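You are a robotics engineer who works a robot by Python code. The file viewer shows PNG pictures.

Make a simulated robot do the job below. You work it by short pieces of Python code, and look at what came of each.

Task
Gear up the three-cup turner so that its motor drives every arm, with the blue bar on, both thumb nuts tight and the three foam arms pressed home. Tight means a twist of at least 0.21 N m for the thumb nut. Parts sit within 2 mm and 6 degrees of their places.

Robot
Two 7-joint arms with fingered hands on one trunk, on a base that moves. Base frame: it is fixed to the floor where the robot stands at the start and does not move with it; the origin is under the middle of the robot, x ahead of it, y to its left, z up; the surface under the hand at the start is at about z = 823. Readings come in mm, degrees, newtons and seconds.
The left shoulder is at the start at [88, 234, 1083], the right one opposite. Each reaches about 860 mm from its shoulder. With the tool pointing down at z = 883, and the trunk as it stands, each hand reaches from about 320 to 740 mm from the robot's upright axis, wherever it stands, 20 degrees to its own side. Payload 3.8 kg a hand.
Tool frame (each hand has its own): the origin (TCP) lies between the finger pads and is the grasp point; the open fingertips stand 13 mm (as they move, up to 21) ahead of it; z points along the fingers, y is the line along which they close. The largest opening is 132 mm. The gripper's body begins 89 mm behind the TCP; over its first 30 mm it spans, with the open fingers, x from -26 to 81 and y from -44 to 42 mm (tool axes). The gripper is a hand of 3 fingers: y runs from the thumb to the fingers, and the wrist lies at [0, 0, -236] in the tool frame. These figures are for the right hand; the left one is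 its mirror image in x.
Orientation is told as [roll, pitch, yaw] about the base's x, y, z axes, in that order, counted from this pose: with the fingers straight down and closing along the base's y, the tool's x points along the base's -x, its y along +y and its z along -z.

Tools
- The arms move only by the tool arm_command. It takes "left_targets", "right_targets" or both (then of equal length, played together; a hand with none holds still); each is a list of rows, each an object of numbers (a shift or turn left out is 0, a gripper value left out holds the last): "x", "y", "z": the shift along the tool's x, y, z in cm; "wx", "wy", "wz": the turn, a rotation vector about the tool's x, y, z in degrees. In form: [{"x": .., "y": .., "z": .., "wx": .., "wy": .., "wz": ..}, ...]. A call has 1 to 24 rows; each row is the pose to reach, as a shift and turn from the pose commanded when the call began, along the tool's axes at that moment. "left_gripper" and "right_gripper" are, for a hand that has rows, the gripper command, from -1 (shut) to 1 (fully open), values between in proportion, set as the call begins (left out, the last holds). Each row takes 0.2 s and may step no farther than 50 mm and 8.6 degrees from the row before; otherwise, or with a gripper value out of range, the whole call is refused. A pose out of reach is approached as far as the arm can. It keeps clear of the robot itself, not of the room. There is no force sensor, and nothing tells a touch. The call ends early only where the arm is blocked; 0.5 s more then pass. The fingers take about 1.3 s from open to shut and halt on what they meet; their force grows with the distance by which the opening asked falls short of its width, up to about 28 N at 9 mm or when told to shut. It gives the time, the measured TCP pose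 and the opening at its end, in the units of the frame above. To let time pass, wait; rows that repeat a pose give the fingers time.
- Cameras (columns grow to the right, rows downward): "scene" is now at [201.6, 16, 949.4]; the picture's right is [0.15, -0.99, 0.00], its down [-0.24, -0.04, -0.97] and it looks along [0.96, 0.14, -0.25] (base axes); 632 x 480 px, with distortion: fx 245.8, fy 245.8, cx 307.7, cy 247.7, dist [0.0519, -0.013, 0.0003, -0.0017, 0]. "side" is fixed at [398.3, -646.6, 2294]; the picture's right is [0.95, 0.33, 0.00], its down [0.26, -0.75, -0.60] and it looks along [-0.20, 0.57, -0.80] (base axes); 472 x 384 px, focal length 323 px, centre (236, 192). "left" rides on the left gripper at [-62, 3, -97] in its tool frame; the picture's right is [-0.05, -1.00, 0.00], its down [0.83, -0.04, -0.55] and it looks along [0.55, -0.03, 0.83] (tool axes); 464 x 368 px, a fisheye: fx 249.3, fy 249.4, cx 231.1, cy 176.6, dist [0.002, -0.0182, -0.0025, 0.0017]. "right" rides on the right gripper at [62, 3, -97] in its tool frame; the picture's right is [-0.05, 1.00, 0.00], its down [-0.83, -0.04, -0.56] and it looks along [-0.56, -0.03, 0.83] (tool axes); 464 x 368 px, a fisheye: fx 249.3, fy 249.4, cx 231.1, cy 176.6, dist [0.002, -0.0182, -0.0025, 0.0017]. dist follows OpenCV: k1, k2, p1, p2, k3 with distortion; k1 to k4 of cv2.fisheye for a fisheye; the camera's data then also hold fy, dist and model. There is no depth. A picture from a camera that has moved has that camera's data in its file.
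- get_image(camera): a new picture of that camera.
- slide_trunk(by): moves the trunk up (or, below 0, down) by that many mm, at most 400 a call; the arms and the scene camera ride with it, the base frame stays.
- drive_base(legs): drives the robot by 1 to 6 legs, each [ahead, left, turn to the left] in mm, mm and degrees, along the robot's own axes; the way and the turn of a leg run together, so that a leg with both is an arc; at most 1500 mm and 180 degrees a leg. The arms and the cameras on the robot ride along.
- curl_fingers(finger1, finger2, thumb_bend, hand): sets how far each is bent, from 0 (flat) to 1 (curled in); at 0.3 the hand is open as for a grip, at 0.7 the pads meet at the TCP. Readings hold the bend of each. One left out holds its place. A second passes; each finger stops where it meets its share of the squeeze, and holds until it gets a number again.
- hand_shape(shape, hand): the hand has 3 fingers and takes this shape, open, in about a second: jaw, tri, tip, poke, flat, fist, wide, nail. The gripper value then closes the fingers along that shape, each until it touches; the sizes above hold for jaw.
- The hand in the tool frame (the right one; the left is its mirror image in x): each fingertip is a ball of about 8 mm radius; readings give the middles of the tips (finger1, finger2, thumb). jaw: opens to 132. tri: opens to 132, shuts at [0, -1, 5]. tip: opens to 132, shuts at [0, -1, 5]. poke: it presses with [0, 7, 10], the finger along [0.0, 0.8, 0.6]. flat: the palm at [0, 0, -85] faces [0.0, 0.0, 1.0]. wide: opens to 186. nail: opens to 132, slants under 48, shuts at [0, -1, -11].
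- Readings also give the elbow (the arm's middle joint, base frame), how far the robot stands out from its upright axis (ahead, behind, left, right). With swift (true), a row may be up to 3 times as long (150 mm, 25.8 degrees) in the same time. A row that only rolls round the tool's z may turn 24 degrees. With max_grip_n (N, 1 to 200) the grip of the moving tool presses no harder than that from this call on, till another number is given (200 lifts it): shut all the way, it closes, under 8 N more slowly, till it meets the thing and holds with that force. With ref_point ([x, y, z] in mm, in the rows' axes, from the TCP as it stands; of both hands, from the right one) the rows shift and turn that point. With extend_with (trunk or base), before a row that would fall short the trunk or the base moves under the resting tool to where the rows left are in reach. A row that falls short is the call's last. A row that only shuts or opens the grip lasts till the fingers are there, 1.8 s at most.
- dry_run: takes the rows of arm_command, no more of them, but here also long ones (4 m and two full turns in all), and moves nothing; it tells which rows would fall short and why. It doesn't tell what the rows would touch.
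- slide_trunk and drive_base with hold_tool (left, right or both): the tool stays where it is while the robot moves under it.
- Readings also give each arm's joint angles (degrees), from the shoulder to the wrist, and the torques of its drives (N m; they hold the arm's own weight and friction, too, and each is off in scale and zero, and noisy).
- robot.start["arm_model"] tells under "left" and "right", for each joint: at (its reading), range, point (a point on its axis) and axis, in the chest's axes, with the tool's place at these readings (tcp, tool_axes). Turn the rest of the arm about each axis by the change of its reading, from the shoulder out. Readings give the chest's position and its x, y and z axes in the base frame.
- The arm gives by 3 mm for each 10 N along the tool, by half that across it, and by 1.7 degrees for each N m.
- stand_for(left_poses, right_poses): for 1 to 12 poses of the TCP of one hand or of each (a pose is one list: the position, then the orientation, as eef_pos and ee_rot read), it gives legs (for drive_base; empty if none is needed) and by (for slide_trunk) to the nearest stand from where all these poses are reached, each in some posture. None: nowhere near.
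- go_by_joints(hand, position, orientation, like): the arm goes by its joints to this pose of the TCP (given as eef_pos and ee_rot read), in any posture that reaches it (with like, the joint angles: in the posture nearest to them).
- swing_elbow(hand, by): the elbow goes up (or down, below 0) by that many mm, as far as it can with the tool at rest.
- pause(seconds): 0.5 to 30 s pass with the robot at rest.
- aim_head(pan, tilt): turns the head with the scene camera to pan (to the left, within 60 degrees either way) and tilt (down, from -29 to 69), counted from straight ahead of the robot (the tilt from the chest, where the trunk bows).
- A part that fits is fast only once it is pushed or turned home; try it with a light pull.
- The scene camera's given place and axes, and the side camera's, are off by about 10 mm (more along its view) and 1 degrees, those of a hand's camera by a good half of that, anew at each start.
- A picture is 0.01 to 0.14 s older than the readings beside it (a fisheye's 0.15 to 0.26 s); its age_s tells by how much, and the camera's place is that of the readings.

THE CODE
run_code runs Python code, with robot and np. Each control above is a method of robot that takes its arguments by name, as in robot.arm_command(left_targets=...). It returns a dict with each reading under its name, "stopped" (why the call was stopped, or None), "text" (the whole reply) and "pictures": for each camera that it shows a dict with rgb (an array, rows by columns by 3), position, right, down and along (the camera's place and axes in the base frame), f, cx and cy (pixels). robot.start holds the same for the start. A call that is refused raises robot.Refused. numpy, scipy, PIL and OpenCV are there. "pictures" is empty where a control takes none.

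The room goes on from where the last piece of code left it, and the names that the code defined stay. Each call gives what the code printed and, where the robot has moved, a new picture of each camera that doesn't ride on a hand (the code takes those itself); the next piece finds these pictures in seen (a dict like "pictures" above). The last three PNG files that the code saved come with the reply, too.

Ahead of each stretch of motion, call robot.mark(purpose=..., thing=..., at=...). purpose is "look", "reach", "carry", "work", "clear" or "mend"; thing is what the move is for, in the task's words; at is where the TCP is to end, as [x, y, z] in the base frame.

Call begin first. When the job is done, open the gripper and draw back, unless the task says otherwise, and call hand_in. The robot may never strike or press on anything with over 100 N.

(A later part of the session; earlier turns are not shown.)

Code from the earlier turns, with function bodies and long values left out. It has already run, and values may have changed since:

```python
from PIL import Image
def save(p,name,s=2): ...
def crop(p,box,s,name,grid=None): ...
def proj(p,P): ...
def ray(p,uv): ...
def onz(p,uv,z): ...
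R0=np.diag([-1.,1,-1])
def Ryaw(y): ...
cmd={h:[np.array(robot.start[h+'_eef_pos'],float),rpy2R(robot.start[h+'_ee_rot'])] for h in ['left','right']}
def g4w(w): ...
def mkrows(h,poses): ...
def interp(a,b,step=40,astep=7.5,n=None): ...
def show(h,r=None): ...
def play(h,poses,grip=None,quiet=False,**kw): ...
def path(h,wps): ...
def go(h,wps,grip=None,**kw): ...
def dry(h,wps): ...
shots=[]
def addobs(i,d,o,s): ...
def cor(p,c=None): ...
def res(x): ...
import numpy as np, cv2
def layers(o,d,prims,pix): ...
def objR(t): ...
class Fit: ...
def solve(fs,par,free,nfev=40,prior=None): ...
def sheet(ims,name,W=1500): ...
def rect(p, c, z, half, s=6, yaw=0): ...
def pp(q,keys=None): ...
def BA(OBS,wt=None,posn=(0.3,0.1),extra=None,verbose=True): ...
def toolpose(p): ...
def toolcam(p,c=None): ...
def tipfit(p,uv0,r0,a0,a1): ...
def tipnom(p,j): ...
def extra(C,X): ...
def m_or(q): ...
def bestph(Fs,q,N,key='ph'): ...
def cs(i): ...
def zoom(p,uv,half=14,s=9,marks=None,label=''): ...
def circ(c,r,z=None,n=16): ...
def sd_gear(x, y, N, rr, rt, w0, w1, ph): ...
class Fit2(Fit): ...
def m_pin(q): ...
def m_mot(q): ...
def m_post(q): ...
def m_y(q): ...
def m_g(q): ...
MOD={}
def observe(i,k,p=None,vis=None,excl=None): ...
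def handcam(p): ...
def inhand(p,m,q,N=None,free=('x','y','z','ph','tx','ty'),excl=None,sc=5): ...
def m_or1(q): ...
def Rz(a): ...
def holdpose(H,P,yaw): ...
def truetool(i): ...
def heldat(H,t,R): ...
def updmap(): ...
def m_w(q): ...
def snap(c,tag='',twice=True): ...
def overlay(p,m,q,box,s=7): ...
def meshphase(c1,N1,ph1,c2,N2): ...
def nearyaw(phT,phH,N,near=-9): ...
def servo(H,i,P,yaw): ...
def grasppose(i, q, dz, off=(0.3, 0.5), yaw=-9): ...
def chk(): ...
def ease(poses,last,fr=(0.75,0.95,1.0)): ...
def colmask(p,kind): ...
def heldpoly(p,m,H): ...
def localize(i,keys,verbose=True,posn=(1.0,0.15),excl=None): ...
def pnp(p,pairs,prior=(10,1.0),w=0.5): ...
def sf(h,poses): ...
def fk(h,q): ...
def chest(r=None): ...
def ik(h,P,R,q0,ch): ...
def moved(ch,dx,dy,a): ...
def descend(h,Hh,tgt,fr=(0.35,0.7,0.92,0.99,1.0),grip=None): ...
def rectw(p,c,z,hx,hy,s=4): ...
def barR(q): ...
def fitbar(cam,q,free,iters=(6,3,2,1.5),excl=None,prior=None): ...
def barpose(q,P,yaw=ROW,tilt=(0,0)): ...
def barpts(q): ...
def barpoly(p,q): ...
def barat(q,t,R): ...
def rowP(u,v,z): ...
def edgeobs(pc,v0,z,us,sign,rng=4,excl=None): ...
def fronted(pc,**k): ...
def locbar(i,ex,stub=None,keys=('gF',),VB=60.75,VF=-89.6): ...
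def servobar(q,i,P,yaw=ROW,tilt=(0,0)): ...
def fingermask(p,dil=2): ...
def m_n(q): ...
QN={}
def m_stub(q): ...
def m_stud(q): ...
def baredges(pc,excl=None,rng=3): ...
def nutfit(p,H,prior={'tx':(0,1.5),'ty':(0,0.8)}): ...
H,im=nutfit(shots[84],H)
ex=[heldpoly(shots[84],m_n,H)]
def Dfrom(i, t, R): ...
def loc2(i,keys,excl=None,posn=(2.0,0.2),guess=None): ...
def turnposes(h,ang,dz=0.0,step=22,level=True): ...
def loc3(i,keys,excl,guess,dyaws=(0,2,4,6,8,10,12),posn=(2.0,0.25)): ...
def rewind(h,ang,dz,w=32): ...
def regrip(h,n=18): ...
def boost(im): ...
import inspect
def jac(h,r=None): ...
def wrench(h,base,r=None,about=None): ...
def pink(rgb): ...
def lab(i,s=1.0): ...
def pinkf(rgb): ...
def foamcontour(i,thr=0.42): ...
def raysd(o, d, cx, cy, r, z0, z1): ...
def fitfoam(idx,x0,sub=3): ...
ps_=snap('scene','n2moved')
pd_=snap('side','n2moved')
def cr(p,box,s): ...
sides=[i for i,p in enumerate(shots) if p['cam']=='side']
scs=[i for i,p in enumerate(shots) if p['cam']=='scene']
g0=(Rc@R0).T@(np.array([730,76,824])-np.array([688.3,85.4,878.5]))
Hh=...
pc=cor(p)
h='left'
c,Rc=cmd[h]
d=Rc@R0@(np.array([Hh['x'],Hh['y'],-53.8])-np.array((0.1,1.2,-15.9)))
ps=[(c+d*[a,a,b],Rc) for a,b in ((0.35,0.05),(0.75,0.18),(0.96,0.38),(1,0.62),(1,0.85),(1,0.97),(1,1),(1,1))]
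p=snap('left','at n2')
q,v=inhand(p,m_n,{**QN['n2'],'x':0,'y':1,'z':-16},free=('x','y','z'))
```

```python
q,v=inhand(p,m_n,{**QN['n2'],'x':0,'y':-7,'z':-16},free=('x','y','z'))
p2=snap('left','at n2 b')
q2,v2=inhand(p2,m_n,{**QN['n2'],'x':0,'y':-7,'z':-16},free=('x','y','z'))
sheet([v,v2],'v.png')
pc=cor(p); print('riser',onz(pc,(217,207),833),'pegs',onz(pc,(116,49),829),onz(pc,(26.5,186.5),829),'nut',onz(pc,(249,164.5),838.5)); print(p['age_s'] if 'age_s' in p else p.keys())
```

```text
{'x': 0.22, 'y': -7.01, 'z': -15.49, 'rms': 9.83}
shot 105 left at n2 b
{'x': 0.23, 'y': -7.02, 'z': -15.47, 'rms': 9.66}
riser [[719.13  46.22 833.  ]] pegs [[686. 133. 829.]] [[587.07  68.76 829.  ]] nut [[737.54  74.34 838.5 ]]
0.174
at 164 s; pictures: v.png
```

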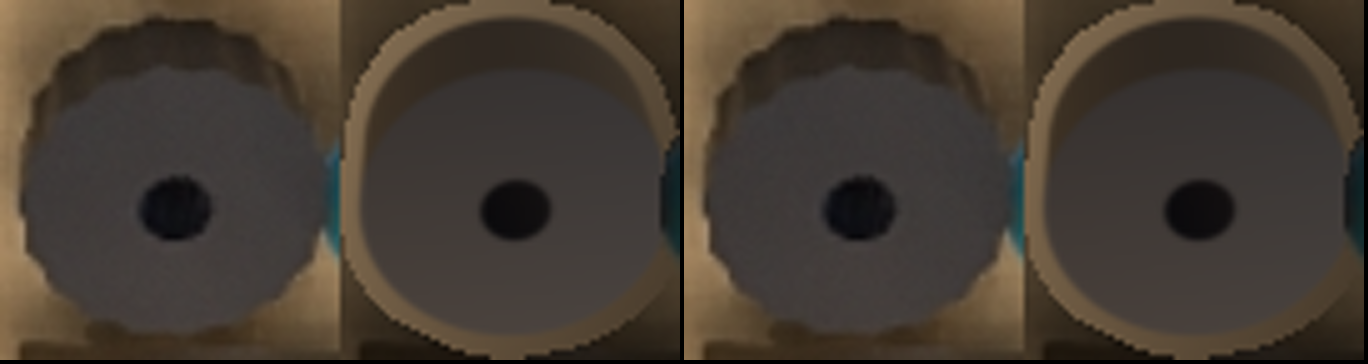

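```python
h='left'
c,Rc=cmd[h]; d=Rc@R0@np.array([0.1,-8.2,0]); print(c+d)
robot.mark(purpose="reach", thing="thumb nut", at=[float(x) for x in c+d])
r=play(h,[(c+d*0.8,Rc),(c+d,Rc)])
p=snap('left','at n2 c')
best=min([inhand(p,m_n,{**QN['n2'],'x':0,'y':y,'z':-15.5},free=('x','y','z')) for y in (-6,-2,1)],key=lambda a:a[0]['rms'])[0]
if abs(best['y']-1.2)<2.5 and abs(best['x'])<1.5:
    regrip(h,18)
    p=snap('left','gripped n2'); H2,v=nutfit(p,H)
save(p,'st.png',2)
```

```text
[737.23  73.02 840.1 ]
t=165.2 left pos [738.1  73.7 840.3] rot [-0.1, 0.0, 81.3] w 42.4 meas-cmd [0.87 0.68 0.2 ] stopped None
shot 106 left at n2 c
{'x': 2.22, 'y': -5.3, 'z': -11.72, 'rms': 11.92}
{'x': 0.06, 'y': 0.79, 'z': -15.05, 'rms': 9.82}
{'x': 0.06, 'y': 0.78, 'z': -15.05, 'rms': 9.8}
t=166.9 left pos [738.2  73.7 840.2] rot [-0.2, 0.0, 81.3] w 20.4 meas-cmd [0.97 0.68 0.1 ] stopped None
   tips [[-11.7, 17.9, 4.4], [12.1, 16.8, 5.1], [-0.2, -17.9, 2.0]] tq [18.32, 5.63, 4.63, -1.56, 0.0, -0.05, 0.04]
shot 107 left gripped n2
{'x': 0.28, 'y': 1.9, 'z': -13.62, 'rms': 6.99, 'tx': -0.34, 'ty': 0.05}
at 167 s; pictures: scene, side, st.png
```

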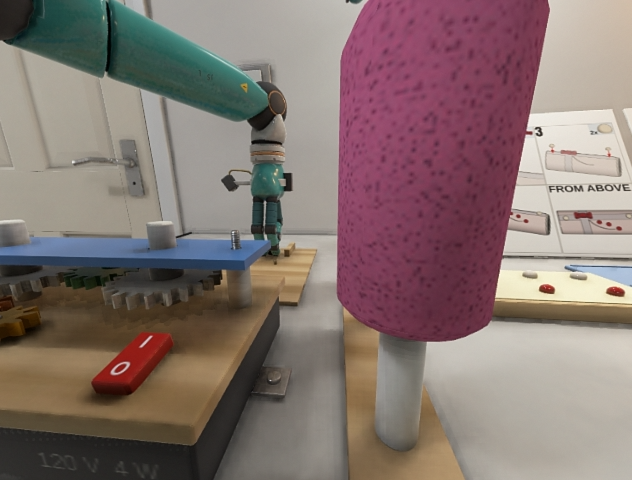

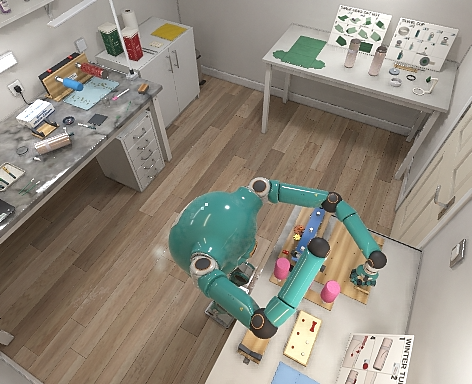

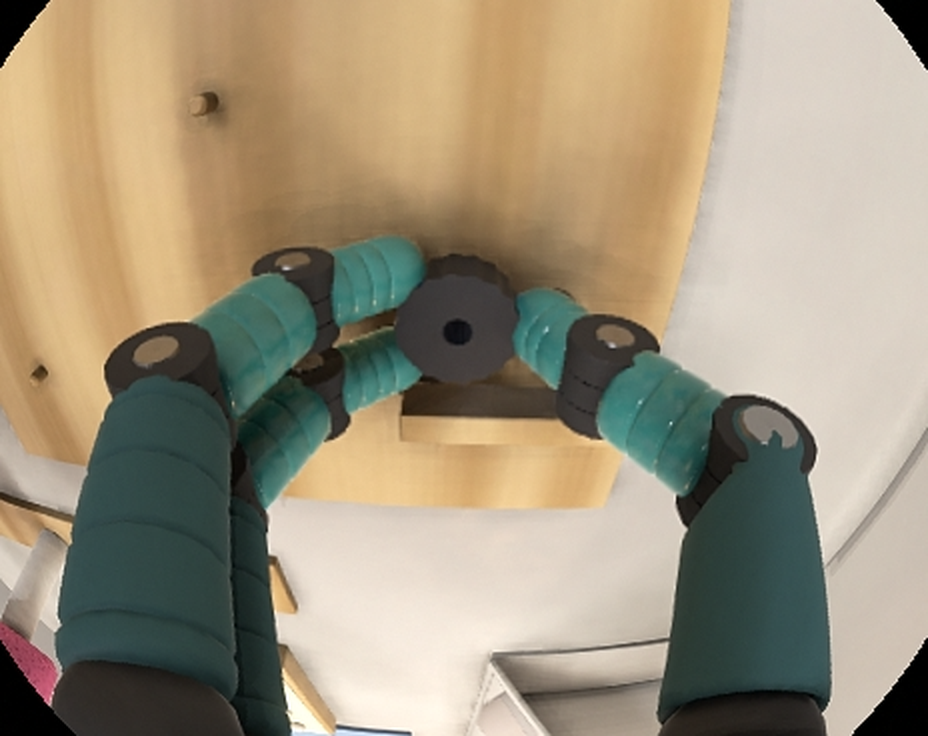

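```python
h='left'
TR=np.array([442.7,62.1])
c,Rc=cmd[h]
d=dry(h,[(c+[0,0,25],81),([690,75,915],83),([580,72,965],90),([470,63,972],98),([442.3,60.1,966],100)])
if 'fall short' not in d['text']:
    robot.mark(purpose="carry", thing="thumb nut", at=[442.3,60.1,928])
    ps=[(c+[0,0,8],Rc),(c+[0,0,24],Rc)]
    keep=cmd[h]; cmd[h]=ps[-1]; ps+=path(h,[([722,74,895],82,40),([680,75,935],84,42),([600,72,965],89,42),([480,63,974],98,42)]); cmd[h]=keep
    ps=ease(ps,(np.array([442.3,60.1,970]),Ryaw(100)),(0.6,0.92,1.0))
    ps=ease(ps,(np.array([442.3,60.1,966]),Ryaw(100)),(0.8,1.0))
    r=play(h,ps); print(len(ps),r['left_joint angles'],r['text'].split('left joints allow')[1][:60])
    p=snap('left','over PR'); H2,v=nutfit(p,H2)
    save(p,'st.png',2)
```

```text
every row is in reach
left fingertips at the last pose, as now bent (base frame): [[425.0, 69.0, 961.0], [429.0, 46.0, 961.0], [461.0, 64.0, 963.0]]
t=170.3 left pos [443.8  61.6 966.3] rot [0.1, -0.3, 99.8] w 20.0 meas-cmd [1.5 1.5 0.3] stopped None
16 [137.9, 65.1, -85.4, 126.4, -64.6, 82.5, 109.2]  a turn about the tool's z of: [290.0, -70.0]
trunk travel l
shot 108 left over PR
{'x': -0.21, 'y': 1.87, 'z': -14.37, 'rms': 12.51, 'tx': -0.63, 'ty': -0.07}
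at 170 s; pictures: scene, side, st.png
```

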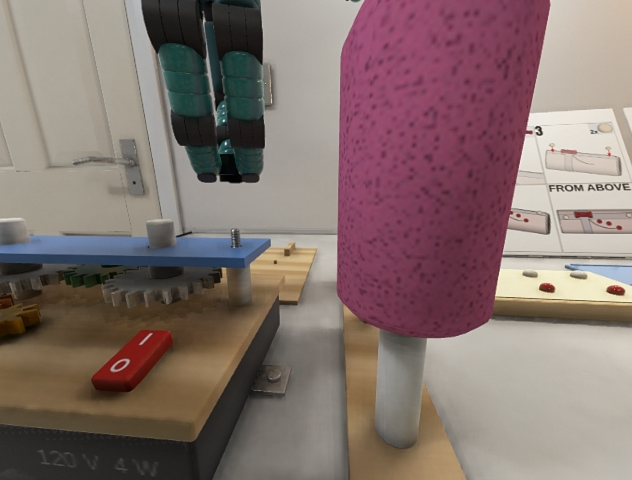

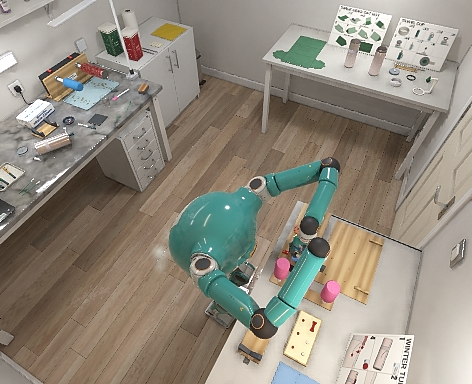

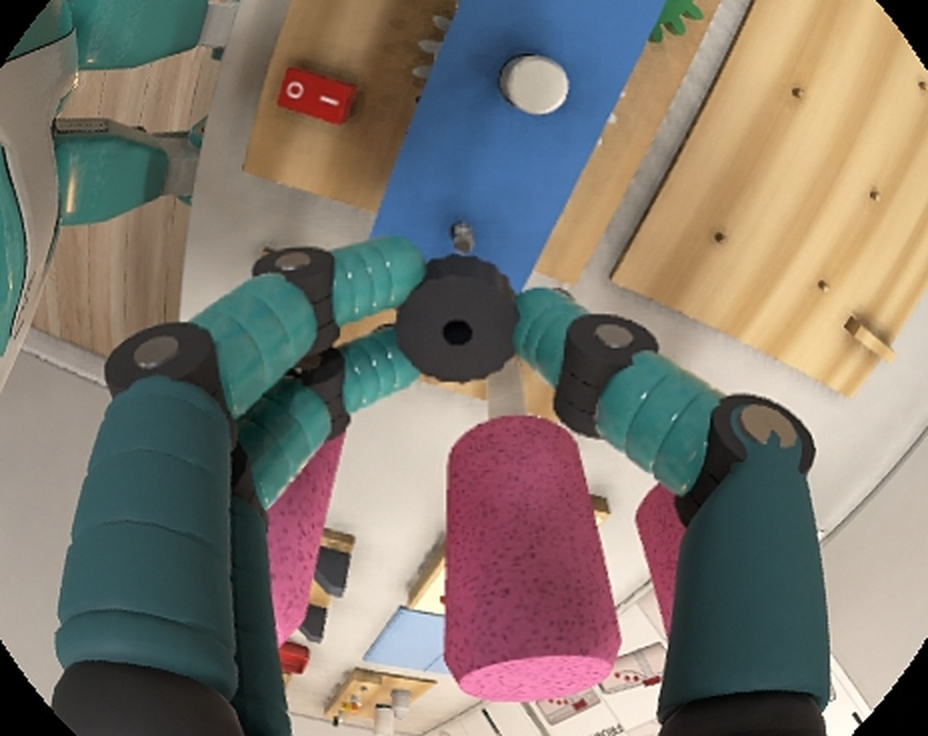

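```python
i=108; p=shots[i]
print({k:(np.round([MOD[k][1]['x'],MOD[k][1]['y'],MOD[k][1]['z']],2),MOD[k][2]) for k in ('sA','sC','sE','tL','tR')})
vis=loc3(i,['sE','tR'],ex,p['cmd'][0]+[2.3,2,0.5],dyaws=(-2,-1,0,1,2))
t,R=truetool(i); nb=t+R@R0@np.array([H2['x'],H2['y'],H2['z']]); print('nut',nb)
pc=cs(i); marks=[proj(pc,np.array([442.7,62.1,921.3]))[0],proj(pc,np.array([442.7,62.1,909.8]))[0]]
sheet(vis+[zoom(p,(230,120),16,14,marks)],'v.png')
# scene check
ps_=snap('scene','n2 over'); crop(ps_,(170,130,290,270),7,'s.png',grid=10)
```

```text
{'sA': (array([484.8, 331.4, 926.4]), -3), 'sC': (array([468.7, 227.6, 926.4]), -3), 'sE': (array([451. , 114. , 926.4]), -3), 'tL': (array([492.7, 383.4, 921.3]), -5), 'tR': (array([442.7,  62.1, 921.3]), -5)}
edges 50 0 0.19 [-0.6  -0.12 -0.06 -0.04] true [444.36  60.76 968.45] [  0.05  -0.26 100.34] true-cmd [2.06 0.66 2.45]
nut [442.53  60.27 954.08]
shot 109 scene n2 over
at 170 s; pictures: v.png, s.png
```

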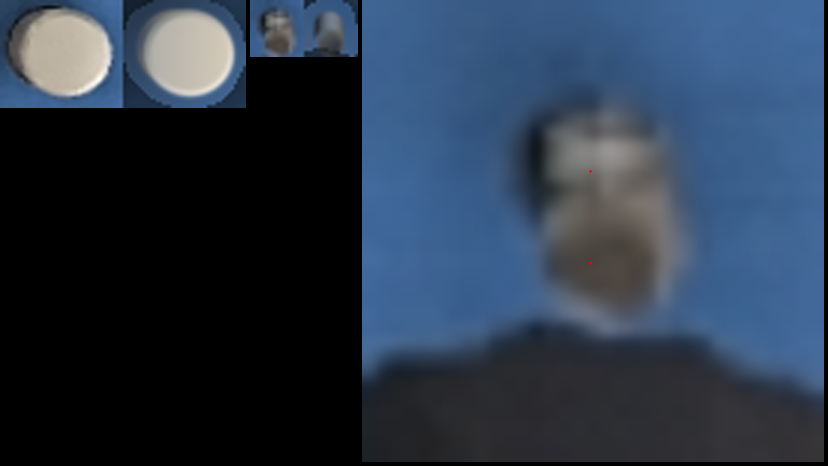

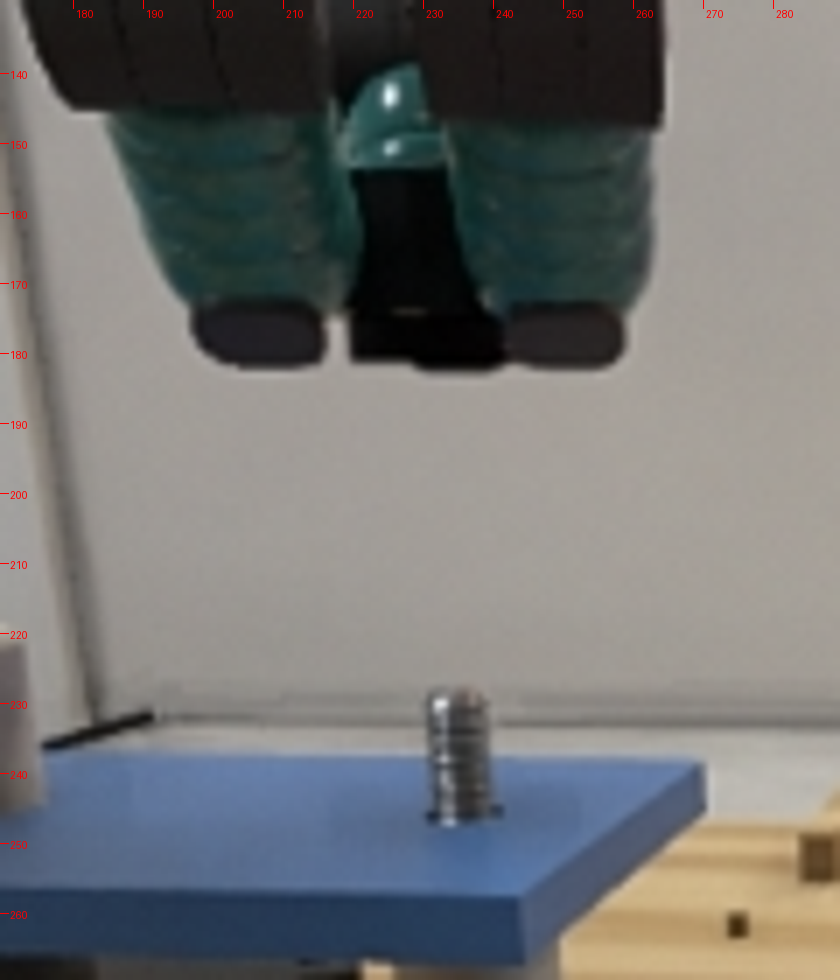

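```python
pc=cs(109)
def lat(pc,uv,P):
    # signed offset (left positive) of the ray uv from the upright line through P, and the ray's height there
    d=ray(pc,uv)[0]; o=pc['position']; dh=d[:2]/np.linalg.norm(d[:2]); v=np.array(P[:2])-o[:2]; s=v@dh
    return float(dh[1]*v[0]-dh[0]*v[1]), float(o[2]+d[2]/np.linalg.norm(d[:2])*s)
print('stud',lat(pc,(234.7,232),TR),lat(pc,(235,245),TR),lat(pc,(234.7,227.7),TR))
for u in (219.3,238,241): print('hub',u,lat(pc,(u,178),TR))
print('hub bottom',lat(pc,(224,181),TR))
t,R=truetool(108)
for k,uv in ((0,(206.3,177)),(1,(249.8,177))):
    tip=np.array(shots[108]['tips'][k]); tip[2]=12; tip[1]+=3; print(k,tip,lat(pc,uv,t+R@tip), lat(pc,uv,t+R@(tip*[-1,1,1])))
sheet([np.clip(zoom(shots[109],(230,172),18,20).astype(float)*5,0,255).astype(np.uint8)],'z.png')
```

```text
stud (0.08370632643203635, 917.7141861176328) (0.7018617973662273, 908.7383436028479) (-0.1835909948327128, 920.6293416120399)
hub 219.3 (6.01113145982476, 952.632757854514)
hub 238 (-5.241888279549343, 952.5977020668251)
hub 241 (-7.093612504685687, 952.5863340535996)
hub bottom (3.4290038143304074, 950.8107107303068)
0 [-11.7  20.9  12. ] (0.24199943907349564, 952.6753719593997) (23.327770578761214, 952.5589348961594)
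1 [12.1 19.8 12. ] (0.8067719653376848, 952.6013740777739) (-23.39092181153488, 952.610005735819)
at 170 s; pictures: z.png
```

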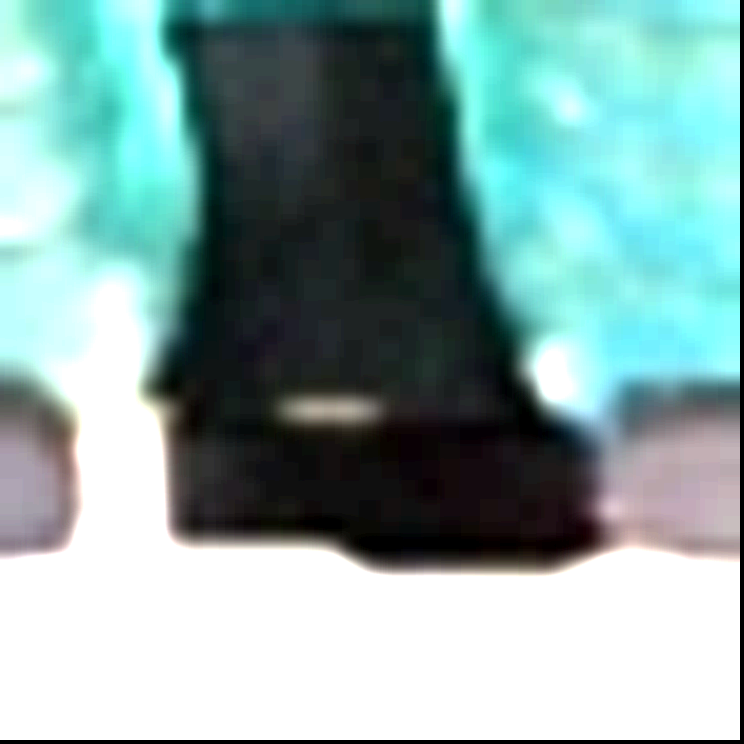

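```python
h='left'
c,Rc=cmd[h]; d=np.array([0.8,1.7,-27.5])
ps=[(c+d*[min(1,f*2.2),min(1,f*2.2),f],Rc) for f in (0.4,0.8,0.97,1.0,1.0)]
r=play(h,ps); b0=r['left_joint torques']; print(b0)
p=snap('left','nut at PR'); H2,v=nutfit(p,H2); i=p['i']
vis=loc3(i,['sE'],ex,p['cmd'][0]+[2.1,0.7,0.3],dyaws=(-1,0,1))
t,R=truetool(i); nb=t+R@R0@np.array([H2['x'],H2['y'],H2['z']]); print('nut',nb)
ps_=snap('scene','n2 at'); crop(ps_,(200,195,270,255),14,'s.png',grid=5); save(p,'st.png',2)
```

```text
t=171.4 left pos [444.7  61.9 937.8] rot [0.1, -0.3, 99.8] w 20.0 meas-cmd [ 1.6  0.1 -0.7] stopped None
[12.06, 2.64, 4.7, -2.2, -0.02, -0.09, 0.04]
shot 110 left nut at PR
{'x': -0.11, 'y': 1.88, 'z': -14.25, 'rms': 7.97, 'tx': -0.27, 'ty': -0.07}
edges 37 0 0.31 [-0.5  -0.16] true [445.17  62.6  939.65] [  0.01  -0.14 100.58] true-cmd [2.07 0.8  1.15]
nut [443.34  62.18 925.4 ]
shot 111 scene n2 at
at 171 s; pictures: scene, side, s.png, st.png
```

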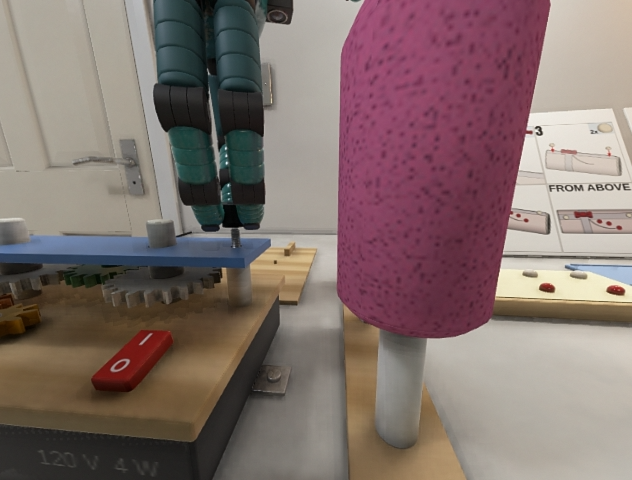

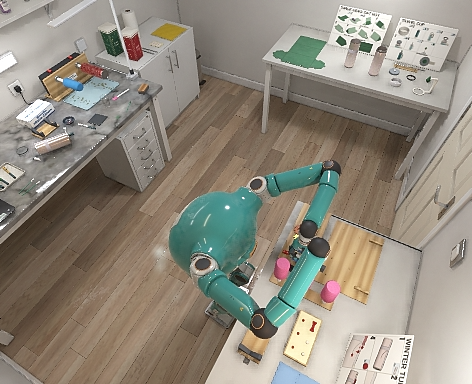

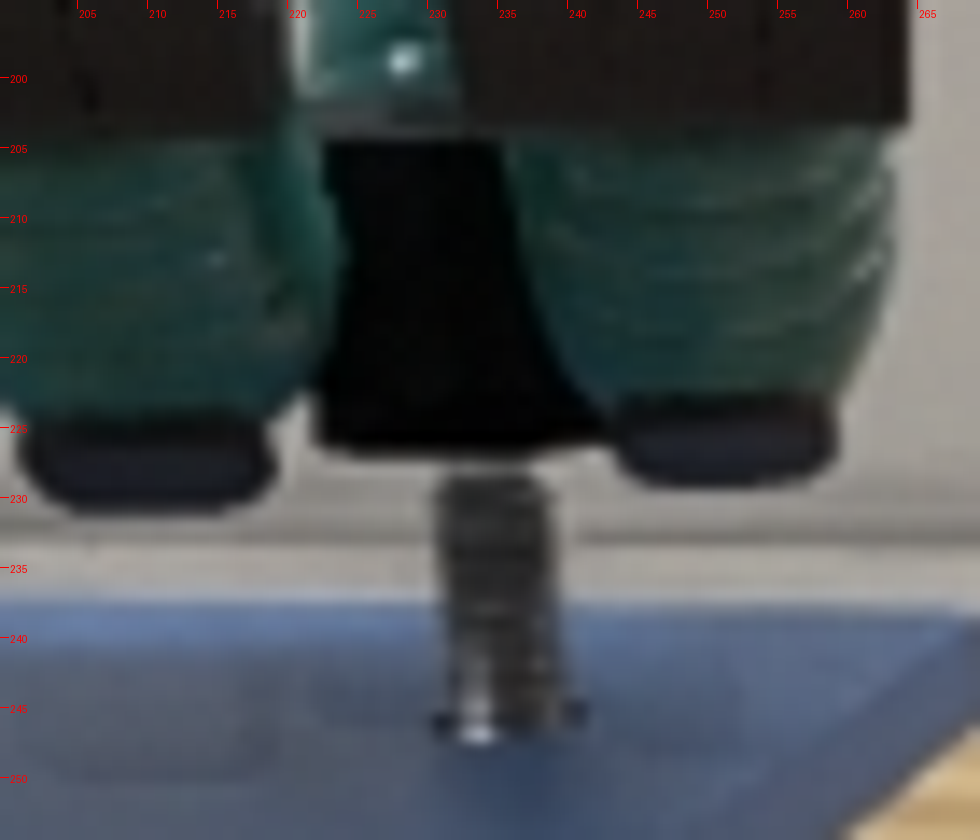

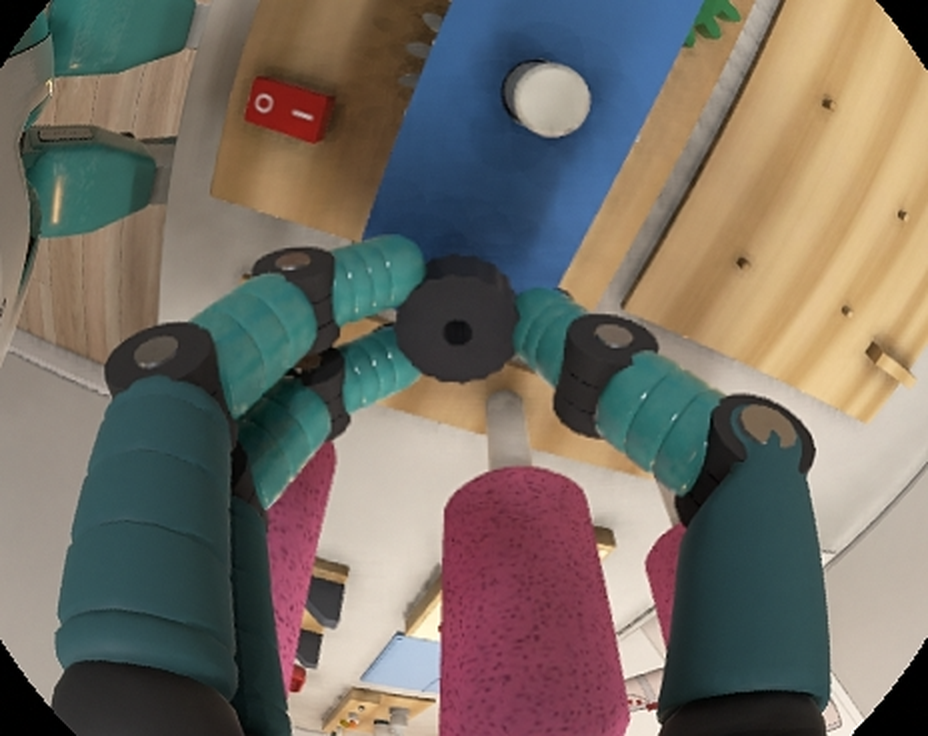

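```python
h='left'
c,Rc=cmd[h]; d=np.array([0.0,0.0,-8.3])
r=play(h,[(c+d*f,Rc) for f in (0.3,0.6,0.85,1.0,1.0)]); print(r['left_joint torques'],r['left_fingertips']); wrench(h,b0)
p=snap('left','nut on PR'); q,v=nutfit(p,H2); i=p['i']
ps_=snap('scene','n2 on'); crop(ps_,(200,195,270,255),14,'s.png',grid=5)
pc=cs(ps_['i'])
```

```text
t=172.6 left pos [444.4  62.5 929.4] rot [0.1, -0.3, 99.8] w 20.0 meas-cmd [ 1.3  0.7 -0.8] stopped None
[12.06, 2.74, 4.71, -2.19, -0.02, -0.07, 0.06] [[-11.7, 17.9, 4.4], [12.1, 16.8, 5.1], [-0.2, -17.9, 2.0]]
F [-0.   0.1  0.1] M [-0.01 -0.    0.02]
shot 112 left nut on PR
{'x': -0.19, 'y': 1.84, 'z': -14.36, 'rms': 7.18, 'tx': -0.51, 'ty': -0.06}
shot 113 scene n2 on
at 173 s; pictures: scene, side, s.png
```

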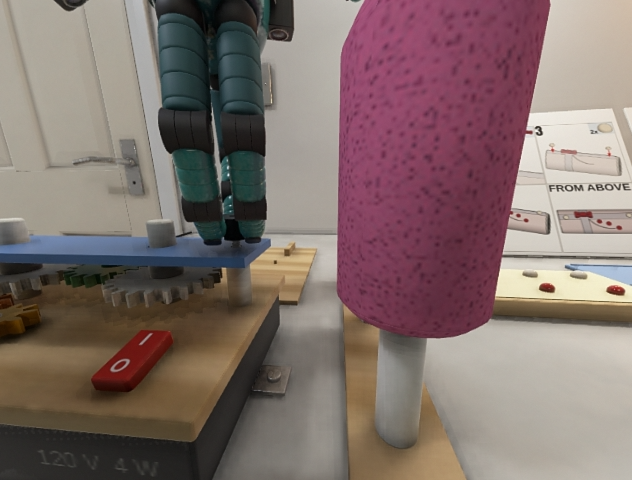

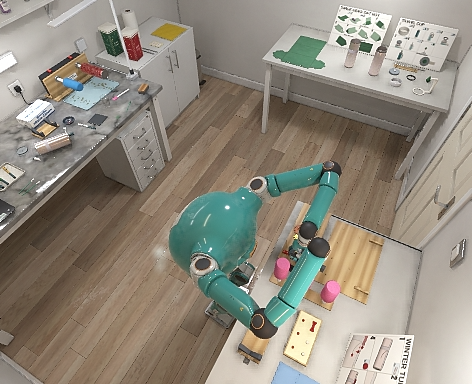

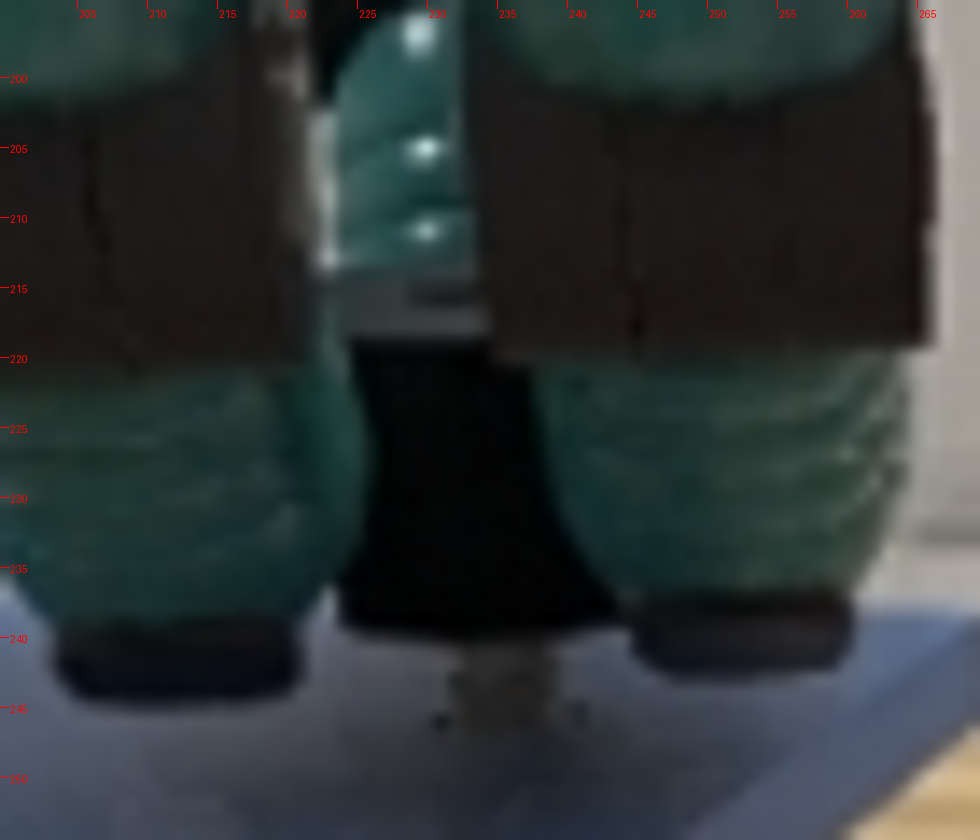

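```python
crop(shots[101],(190,110,300,200),9,'s.png',grid=10)
pc=cs(101); t=np.array([688.3,85.4,878.3])
for uv in ((213,168),(201,153),(284,166),(284,144)):
    print(uv,lat(pc,uv,t[:2]+62*np.array([0.156,0.988])),lat(pc,uv,t[:2]))
print(lat(pc,(250,130),t[:2]))
```

```text
(213, 168) (8.571887736483077, 976.3551244485949) (63.71945706606449, 974.6112782126654)
(201, 153) (23.075648308125167, 997.8805887269897) (77.25819764614148, 994.5465316066116)
(284, 166) (-103.6535797208805, 978.8614116983026) (-43.10502358758883, 977.9350266322068)
(284, 144) (-105.24655722715892, 1011.9562756513619) (-44.648483178832635, 1010.0241628260804)
(5.377330313568834, 1029.287377971972)
at 173 s; pictures: s.png
```

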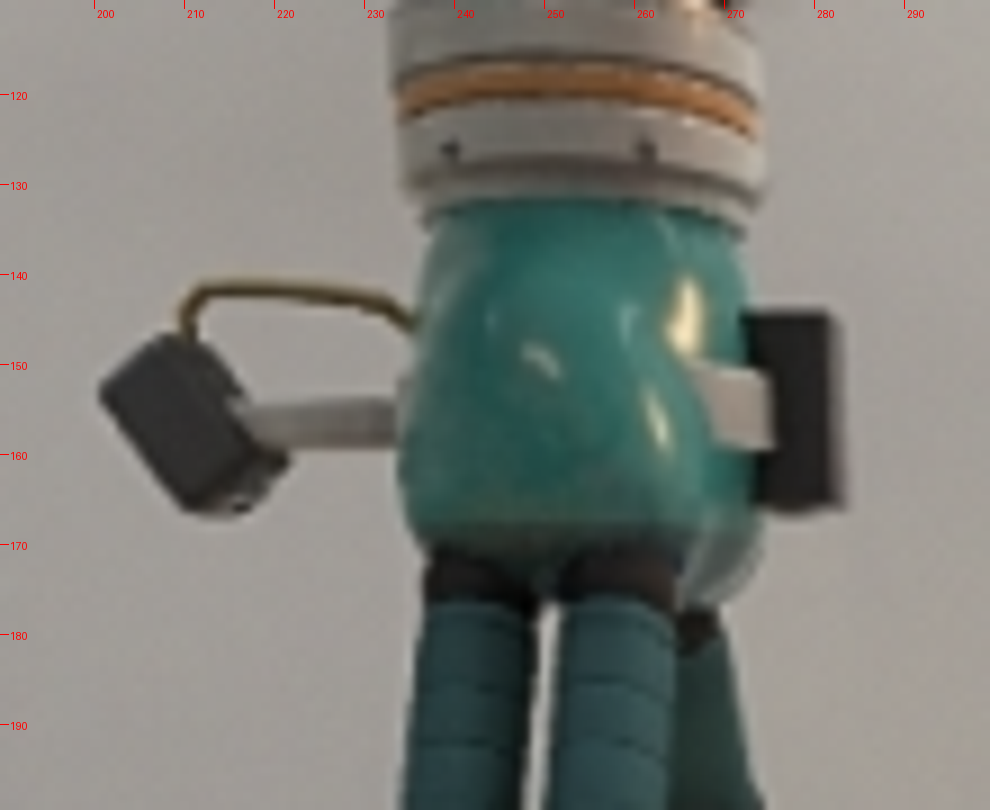

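```python
h='left'
robot.mark(purpose="work", thing="thumb nut", at=[443,62,926])
c,Rc=cmd[h]
cmd[h]=[c+[0,0,-1.3],Rc]; ps=[(c+[0,0,-1.3],Rc)]+turnposes(h,-275,-0.9,21.5); cmd[h]=[c,Rc]
r=play(h,ps); print(r['left_joint torques'],r['left_fingertips'],r['left_joint angles'],r['text'].split('left joints allow')[1][:50]); wrench(h,b0)
p=snap('left','n2 stroke1'); q,v=nutfit(p,H2); i=p['i']
ps_=snap('scene','n2 s1'); crop(ps_,(200,195,270,255),10,'s.png',grid=5); save(p,'st.png',2)
```

```text
t=175.8 left pos [443.2  62.5 926.9] rot [0.2, -0.1, -174.9] w 19.5 meas-cmd [ 1.21 -1.18 -1.1 ] stopped None
[12.02, 4.2, 4.58, -1.44, -0.01, 0.14, -0.02] [[-11.7, 17.9, 4.4], [11.3, 16.4, 4.7], [-0.9, -18.3, 4.1]] [114.2, 60.9, -63.6, 129.1, -75.8, 94.7, -158.7]  a turn about the tool's z of: [10.0, -340.0]
trun
F [-0.1  2.6  0.4] M [-0.22 -0.09 -0.06]
shot 114 left n2 stroke1
{'x': 0.06, 'y': 1.93, 'z': -14.21, 'rms': 15.89, 'tx': 0.3, 'ty': 0.02}
shot 115 scene n2 s1
at 176 s; pictures: scene, side, s.png, st.png
```

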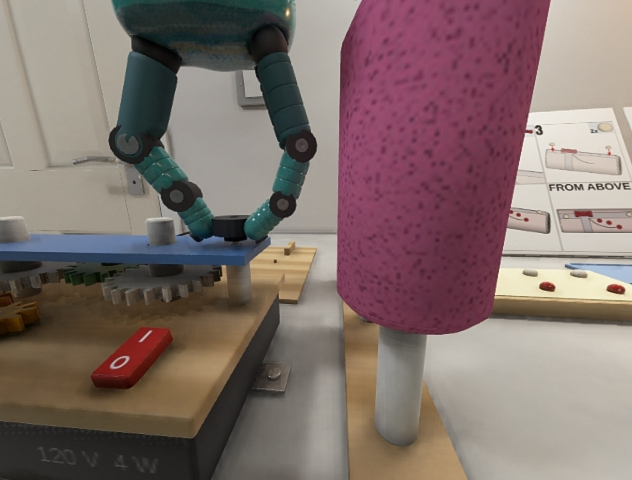

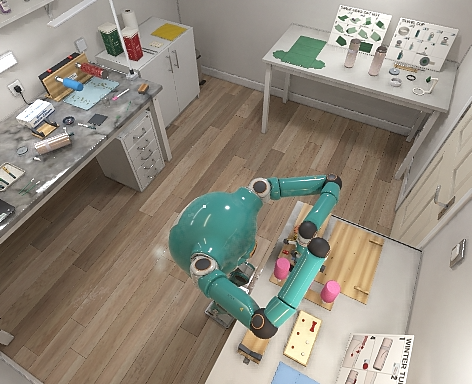

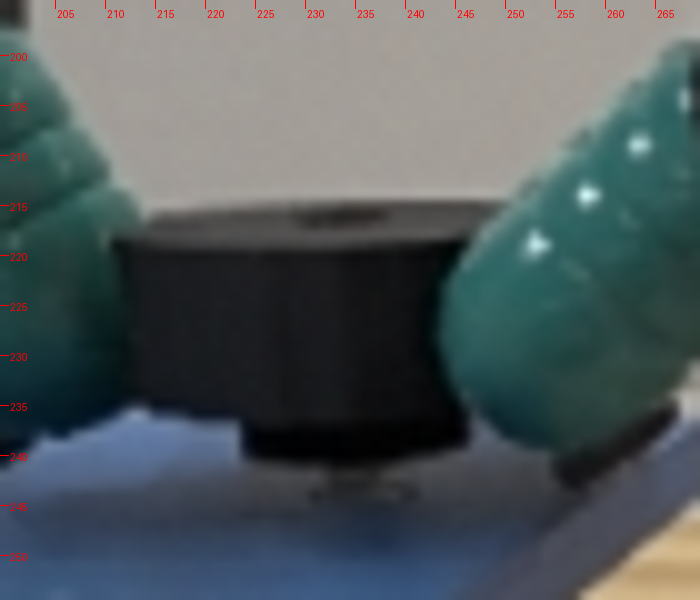

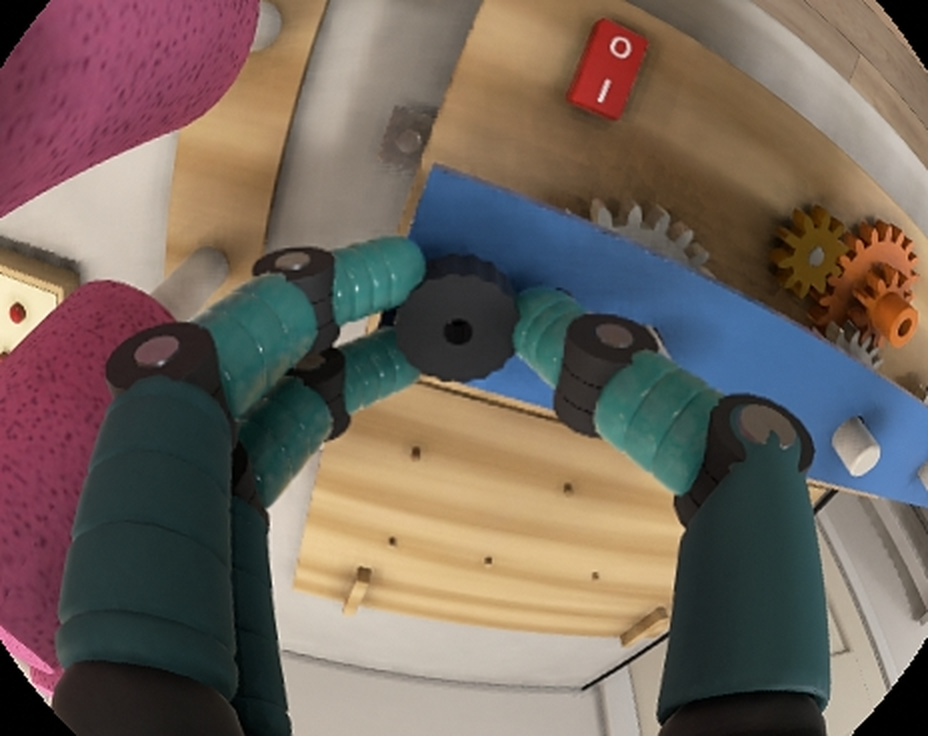

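```python
h='left'
r=rewind(h,329,0.3); print(r['left_joint angles'],r['left_joint torques'])
regrip(h,18)
r=play(h,turnposes(h,-329,-0.9,22)); print(r['left_joint torques'],r['left_fingertips'],r['left_joint angles']); wrench(h,b0)
p=snap('left','n2 stroke2'); q,v=nutfit(p,H2); i=p['i']
ps_=snap('scene','n2 s2'); sheet([boost(zoom(shots[k],(234,232),24,12)) for k in (115,ps_['i'])],'s.png'); print(cmd[h][0])
```

```text
t=180.3 left pos [443.7  62.5 926.8] rot [-0.1, -0.2, 154.1] w 31.4 meas-cmd [ 0.98 -0.72 -1.5 ] stopped None
[138.3, 64.6, -92.8, 129.1, -69.0, 75.8, 164.3] [11.93, 2.33, 4.7, -2.7, -0.05, -0.03, -0.02]
t=181.8 left pos [444.1  62.6 926.9] rot [-0.2, -0.2, 153.9] w 18.9 meas-cmd [ 1.38 -0.62 -1.4 ] stopped None
   tips [[-12.2, 17.0, 5.1], [12.2, 17.6, 4.9], [0.2, -18.6, 3.4]] tq [12.27, 3.15, 5.1, -2.41, 0.02, -0.23, -0.01]
t=185.3 left pos [443.   63.4 926.1] rot [-0.1, 0.0, -175.3] w 18.5 meas-cmd [ 1.01 -0.28 -1.3 ] stopped None
[13.0, 4.66, 5.22, -1.6, -0.37, 0.12, 0.06] [[-12.2, 17.0, 5.1], [12.2, 17.6, 4.9], [0.2, -18.6, 3.4]] [113.4, 60.6, -63.3, 129.1, -76.3, 95.0, -159.0]
F [0.6 2.4 2.5] M [-0.24 -0.2   0.02]
shot 116 left n2 stroke2
{'x': -0.08, 'y': 2.06, 'z': -14.16, 'rms': 16.18, 'tx': -0.19, 'ty': 0.01}
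shot 117 scene n2 s2
[441.99  63.68 927.4 ]
at 185 s; pictures: scene, side, s.png
```

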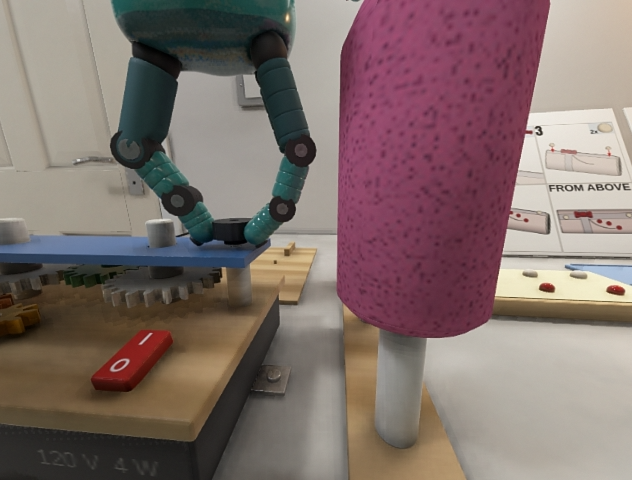

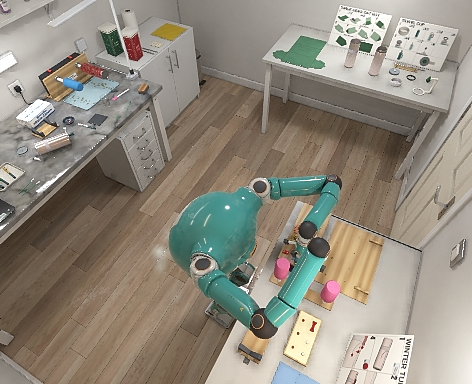

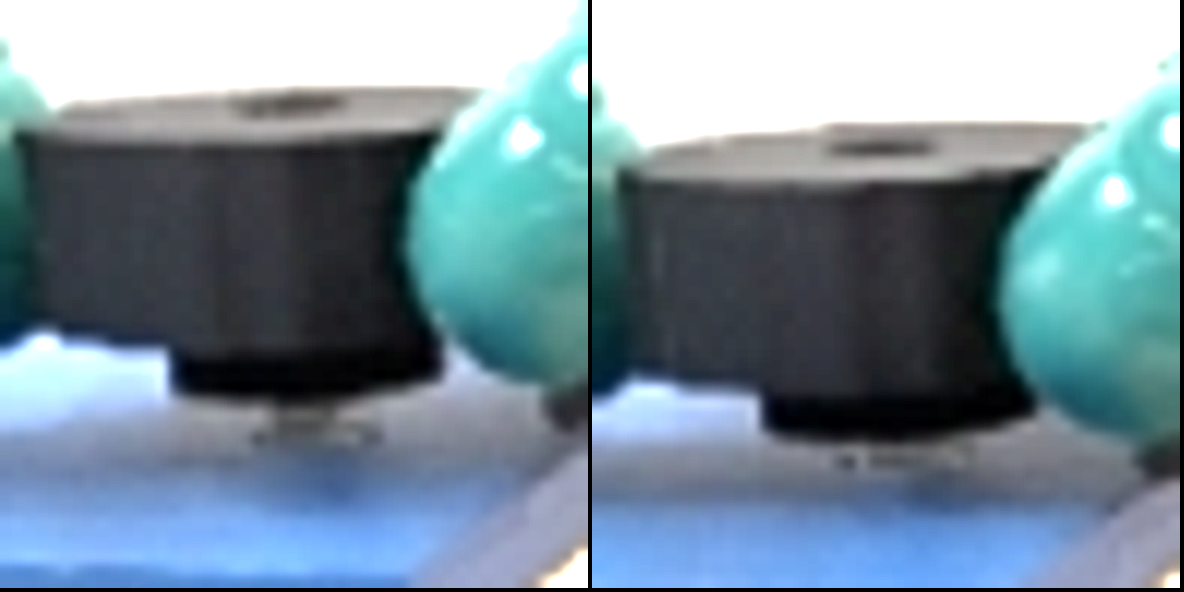

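```python
h='left'
ks=[117]
for n in (3,4):
    r=rewind(h,329,0.5)
    regrip(h,18)
    r=play(h,turnposes(h,-329,-0.8,22)); print(r['left_joint torques'],r['left_fingertips'],r['left_joint angles']); wrench(h,b0)
    p=snap('left','n2 stroke%d'%n); q,v=nutfit(p,H2); ks.append(snap('scene','n2 s%d'%n)['i']); print(cmd[h][0])
    if r['left_joint torques'][6]<-0.15 or r['stopped']: break
sheet([boost(zoom(shots[k],(234,234),20,12)) for k in ks],'s.png')
```

```text
t=189.9 left pos [444.4  63.  927.3] rot [-0.1, 0.0, 154.5] w 31.1 meas-cmd [ 1.68 -0.22 -0.6 ] stopped None
t=191.0 left pos [444.3  63.1 926.9] rot [-0.2, -0.1, 154.2] w 19.5 meas-cmd [ 1.58 -0.12 -1.  ] stopped None
   tips [[-11.3, 17.5, 4.4], [12.4, 17.3, 5.3], [0.9, -17.5, 4.5]] tq [12.24, 2.93, 4.67, -2.57, -0.05, 0.11, 0.02]
t=195.0 left pos [442.8  62.9 926. ] rot [-0.2, 0.1, -174.9] w 19.0 meas-cmd [ 0.81 -0.78 -1.1 ] stopped None
[13.95, 4.29, 5.44, -1.8, 0.06, 0.17, 0.05] [[-12.5, 17.5, 5.5], [12.4, 17.3, 5.3], [0.9, -17.5, 4.5]] [114.0, 60.7, -63.6, 129.1, -76.0, 95.0, -158.6]
F [-0.5  2.4  4.9] M [-0.12 -0.11  0.01]
shot 118 left n2 stroke3
{'x': 0.64, 'y': 2.44, 'z': -14.22, 'rms': 14.5, 'tx': 0.7, 'ty': -0.14}
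shot 119 scene n2 s3
[441.99  63.68 927.1 ]
t=199.7 left pos [444.5  64.  928.6] rot [-0.1, 0.1, 154.1] w 31.8 meas-cmd [1.78 0.78 1.  ] stopped None
t=200.8 left pos [444.5  64.1 928.2] rot [0.0, 0.1, 153.9] w 19.9 meas-cmd [1.78 0.88 0.6 ] stopped None
   tips [[-12.0, 18.7, 5.7], [12.6, 17.4, 4.9], [-0.2, -16.9, 4.1]] tq [12.15, 2.8, 4.87, -2.22, 0.03, -0.25, 0.02]
t=204.3 left pos [442.5  63.8 925.9] rot [0.1, 0.1, -175.2] w 19.8 meas-cmd [ 0.51  0.12 -0.9 ] stopped None
[12.91, 4.74, 5.17, -2.17, -0.31, -0.17, -0.02] [[-12.0, 18.7, 5.7], [11.7, 16.3, 5.1], [-0.2, -16.9, 4.1]] [113.1, 60.7, -63.8, 129.2, -76.7, 94.6, -159.0]
F [1.4 1.4 2.1] M [-0.26 -0.   -0.06]
shot 120 left n2 stroke4
{'x': 0.73, 'y': 3.49, 'z': -14.5, 'rms': 12.95, 'tx': 2.31, 'ty': -0.02}
shot 121 scene n2 s4
[441.99  63.68 926.8 ]
at 204 s; pictures: scene, side, s.png
```

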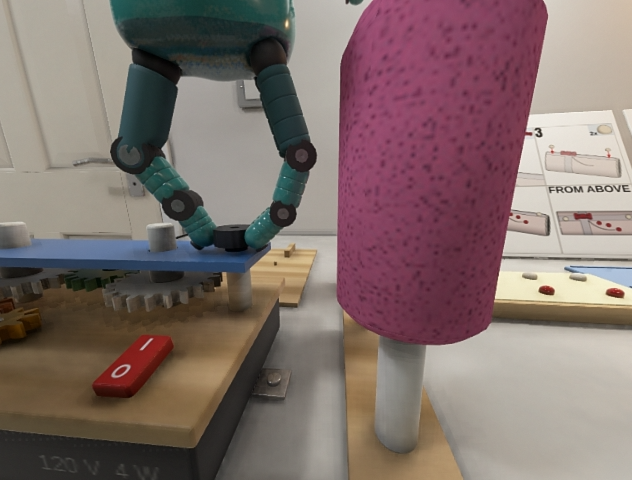

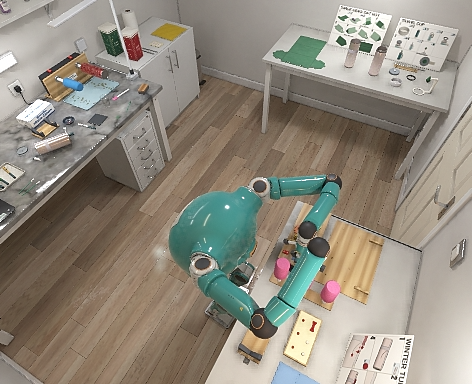

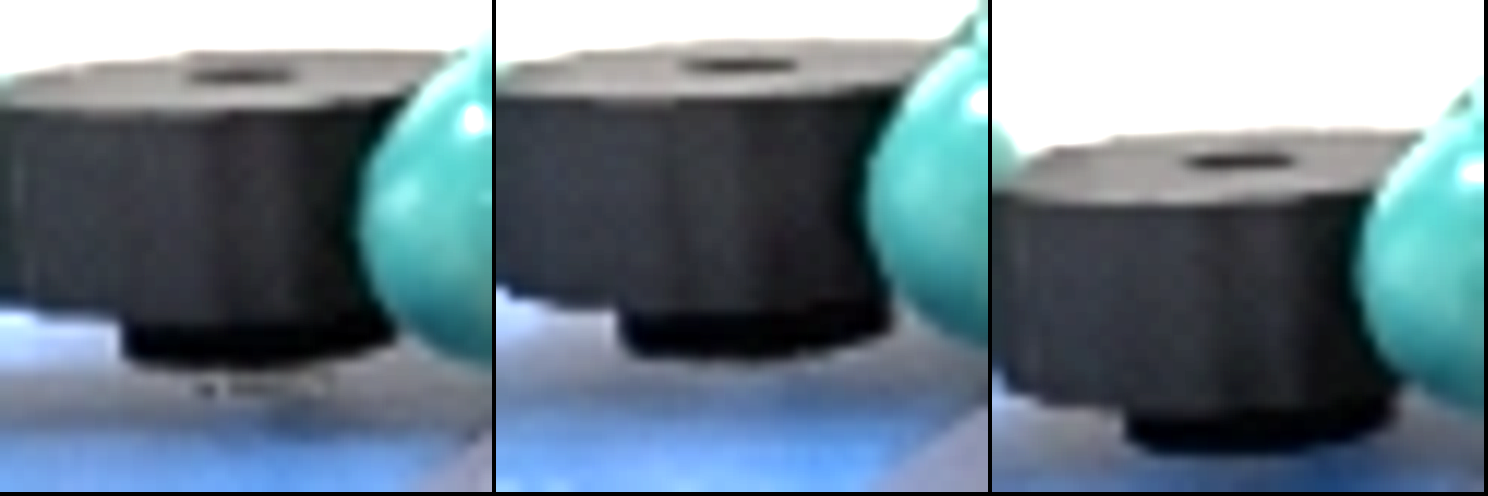

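```python
def edge_row(p,col,r0,r1,ch=None,w=2):
    a=p['rgb'].astype(float)[r0:r1,col-w:col+w+1].mean(1); a=a.mean(1) if ch is None else a[:,ch]
    g=np.abs(np.diff(a)); k=int(np.argmax(g)); lo,hi=max(k-1,0),min(k+2,len(g)); return r0+0.5+float((g[lo:hi]*np.arange(lo,hi)).sum()/g[lo:hi].sum())
for k in (115,117,119,121):
    p=shots[k]; pc=cs(k)
    rt=edge_row(p,234,208,228)   # far top edge of the nut against the wall
    rb=edge_row(p,235,int(rt)+22,int(rt)+31,ch=2)
    rs=edge_row(p,228,254,285,ch=2) 
    o=pc['position']; dv=(TR-o[:2])/np.linalg.norm(TR-o[:2])
    zt=lat(pc,(234,rt),TR+13.8*dv)[1]; zb=lat(pc,(235,rb),TR-7*dv)[1]
    re=edge_row(p,212,258,280,ch=2); 
    print(k,round(rt,2),round(rb,2),round(zt,2),round(zb,2),'bar lower edge row',round(re,2),np.round(onz(pc,(212,re),904.8)[0],1), round(lat(pc,(212,re),np.array([418.0,66]))[1],2))
```

```text
115 214.85 241.19 926.37 911.53 bar lower edge row 270.58 [398.1  63.3 904.8] 898.49
117 217.67 244.34 925.59 910.66 bar lower edge row 272.81 [398.3  63.4 904.8] 898.37
119 216.68 243.68 924.78 909.58 bar lower edge row 270.58 [397.4  62.9 904.8] 898.22
121 224.27 251.45 923.62 908.65 bar lower edge row 276.47 [400.4  64.4 904.8] 898.89
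at 204 s; pictures: none, as the robot has not moved
```

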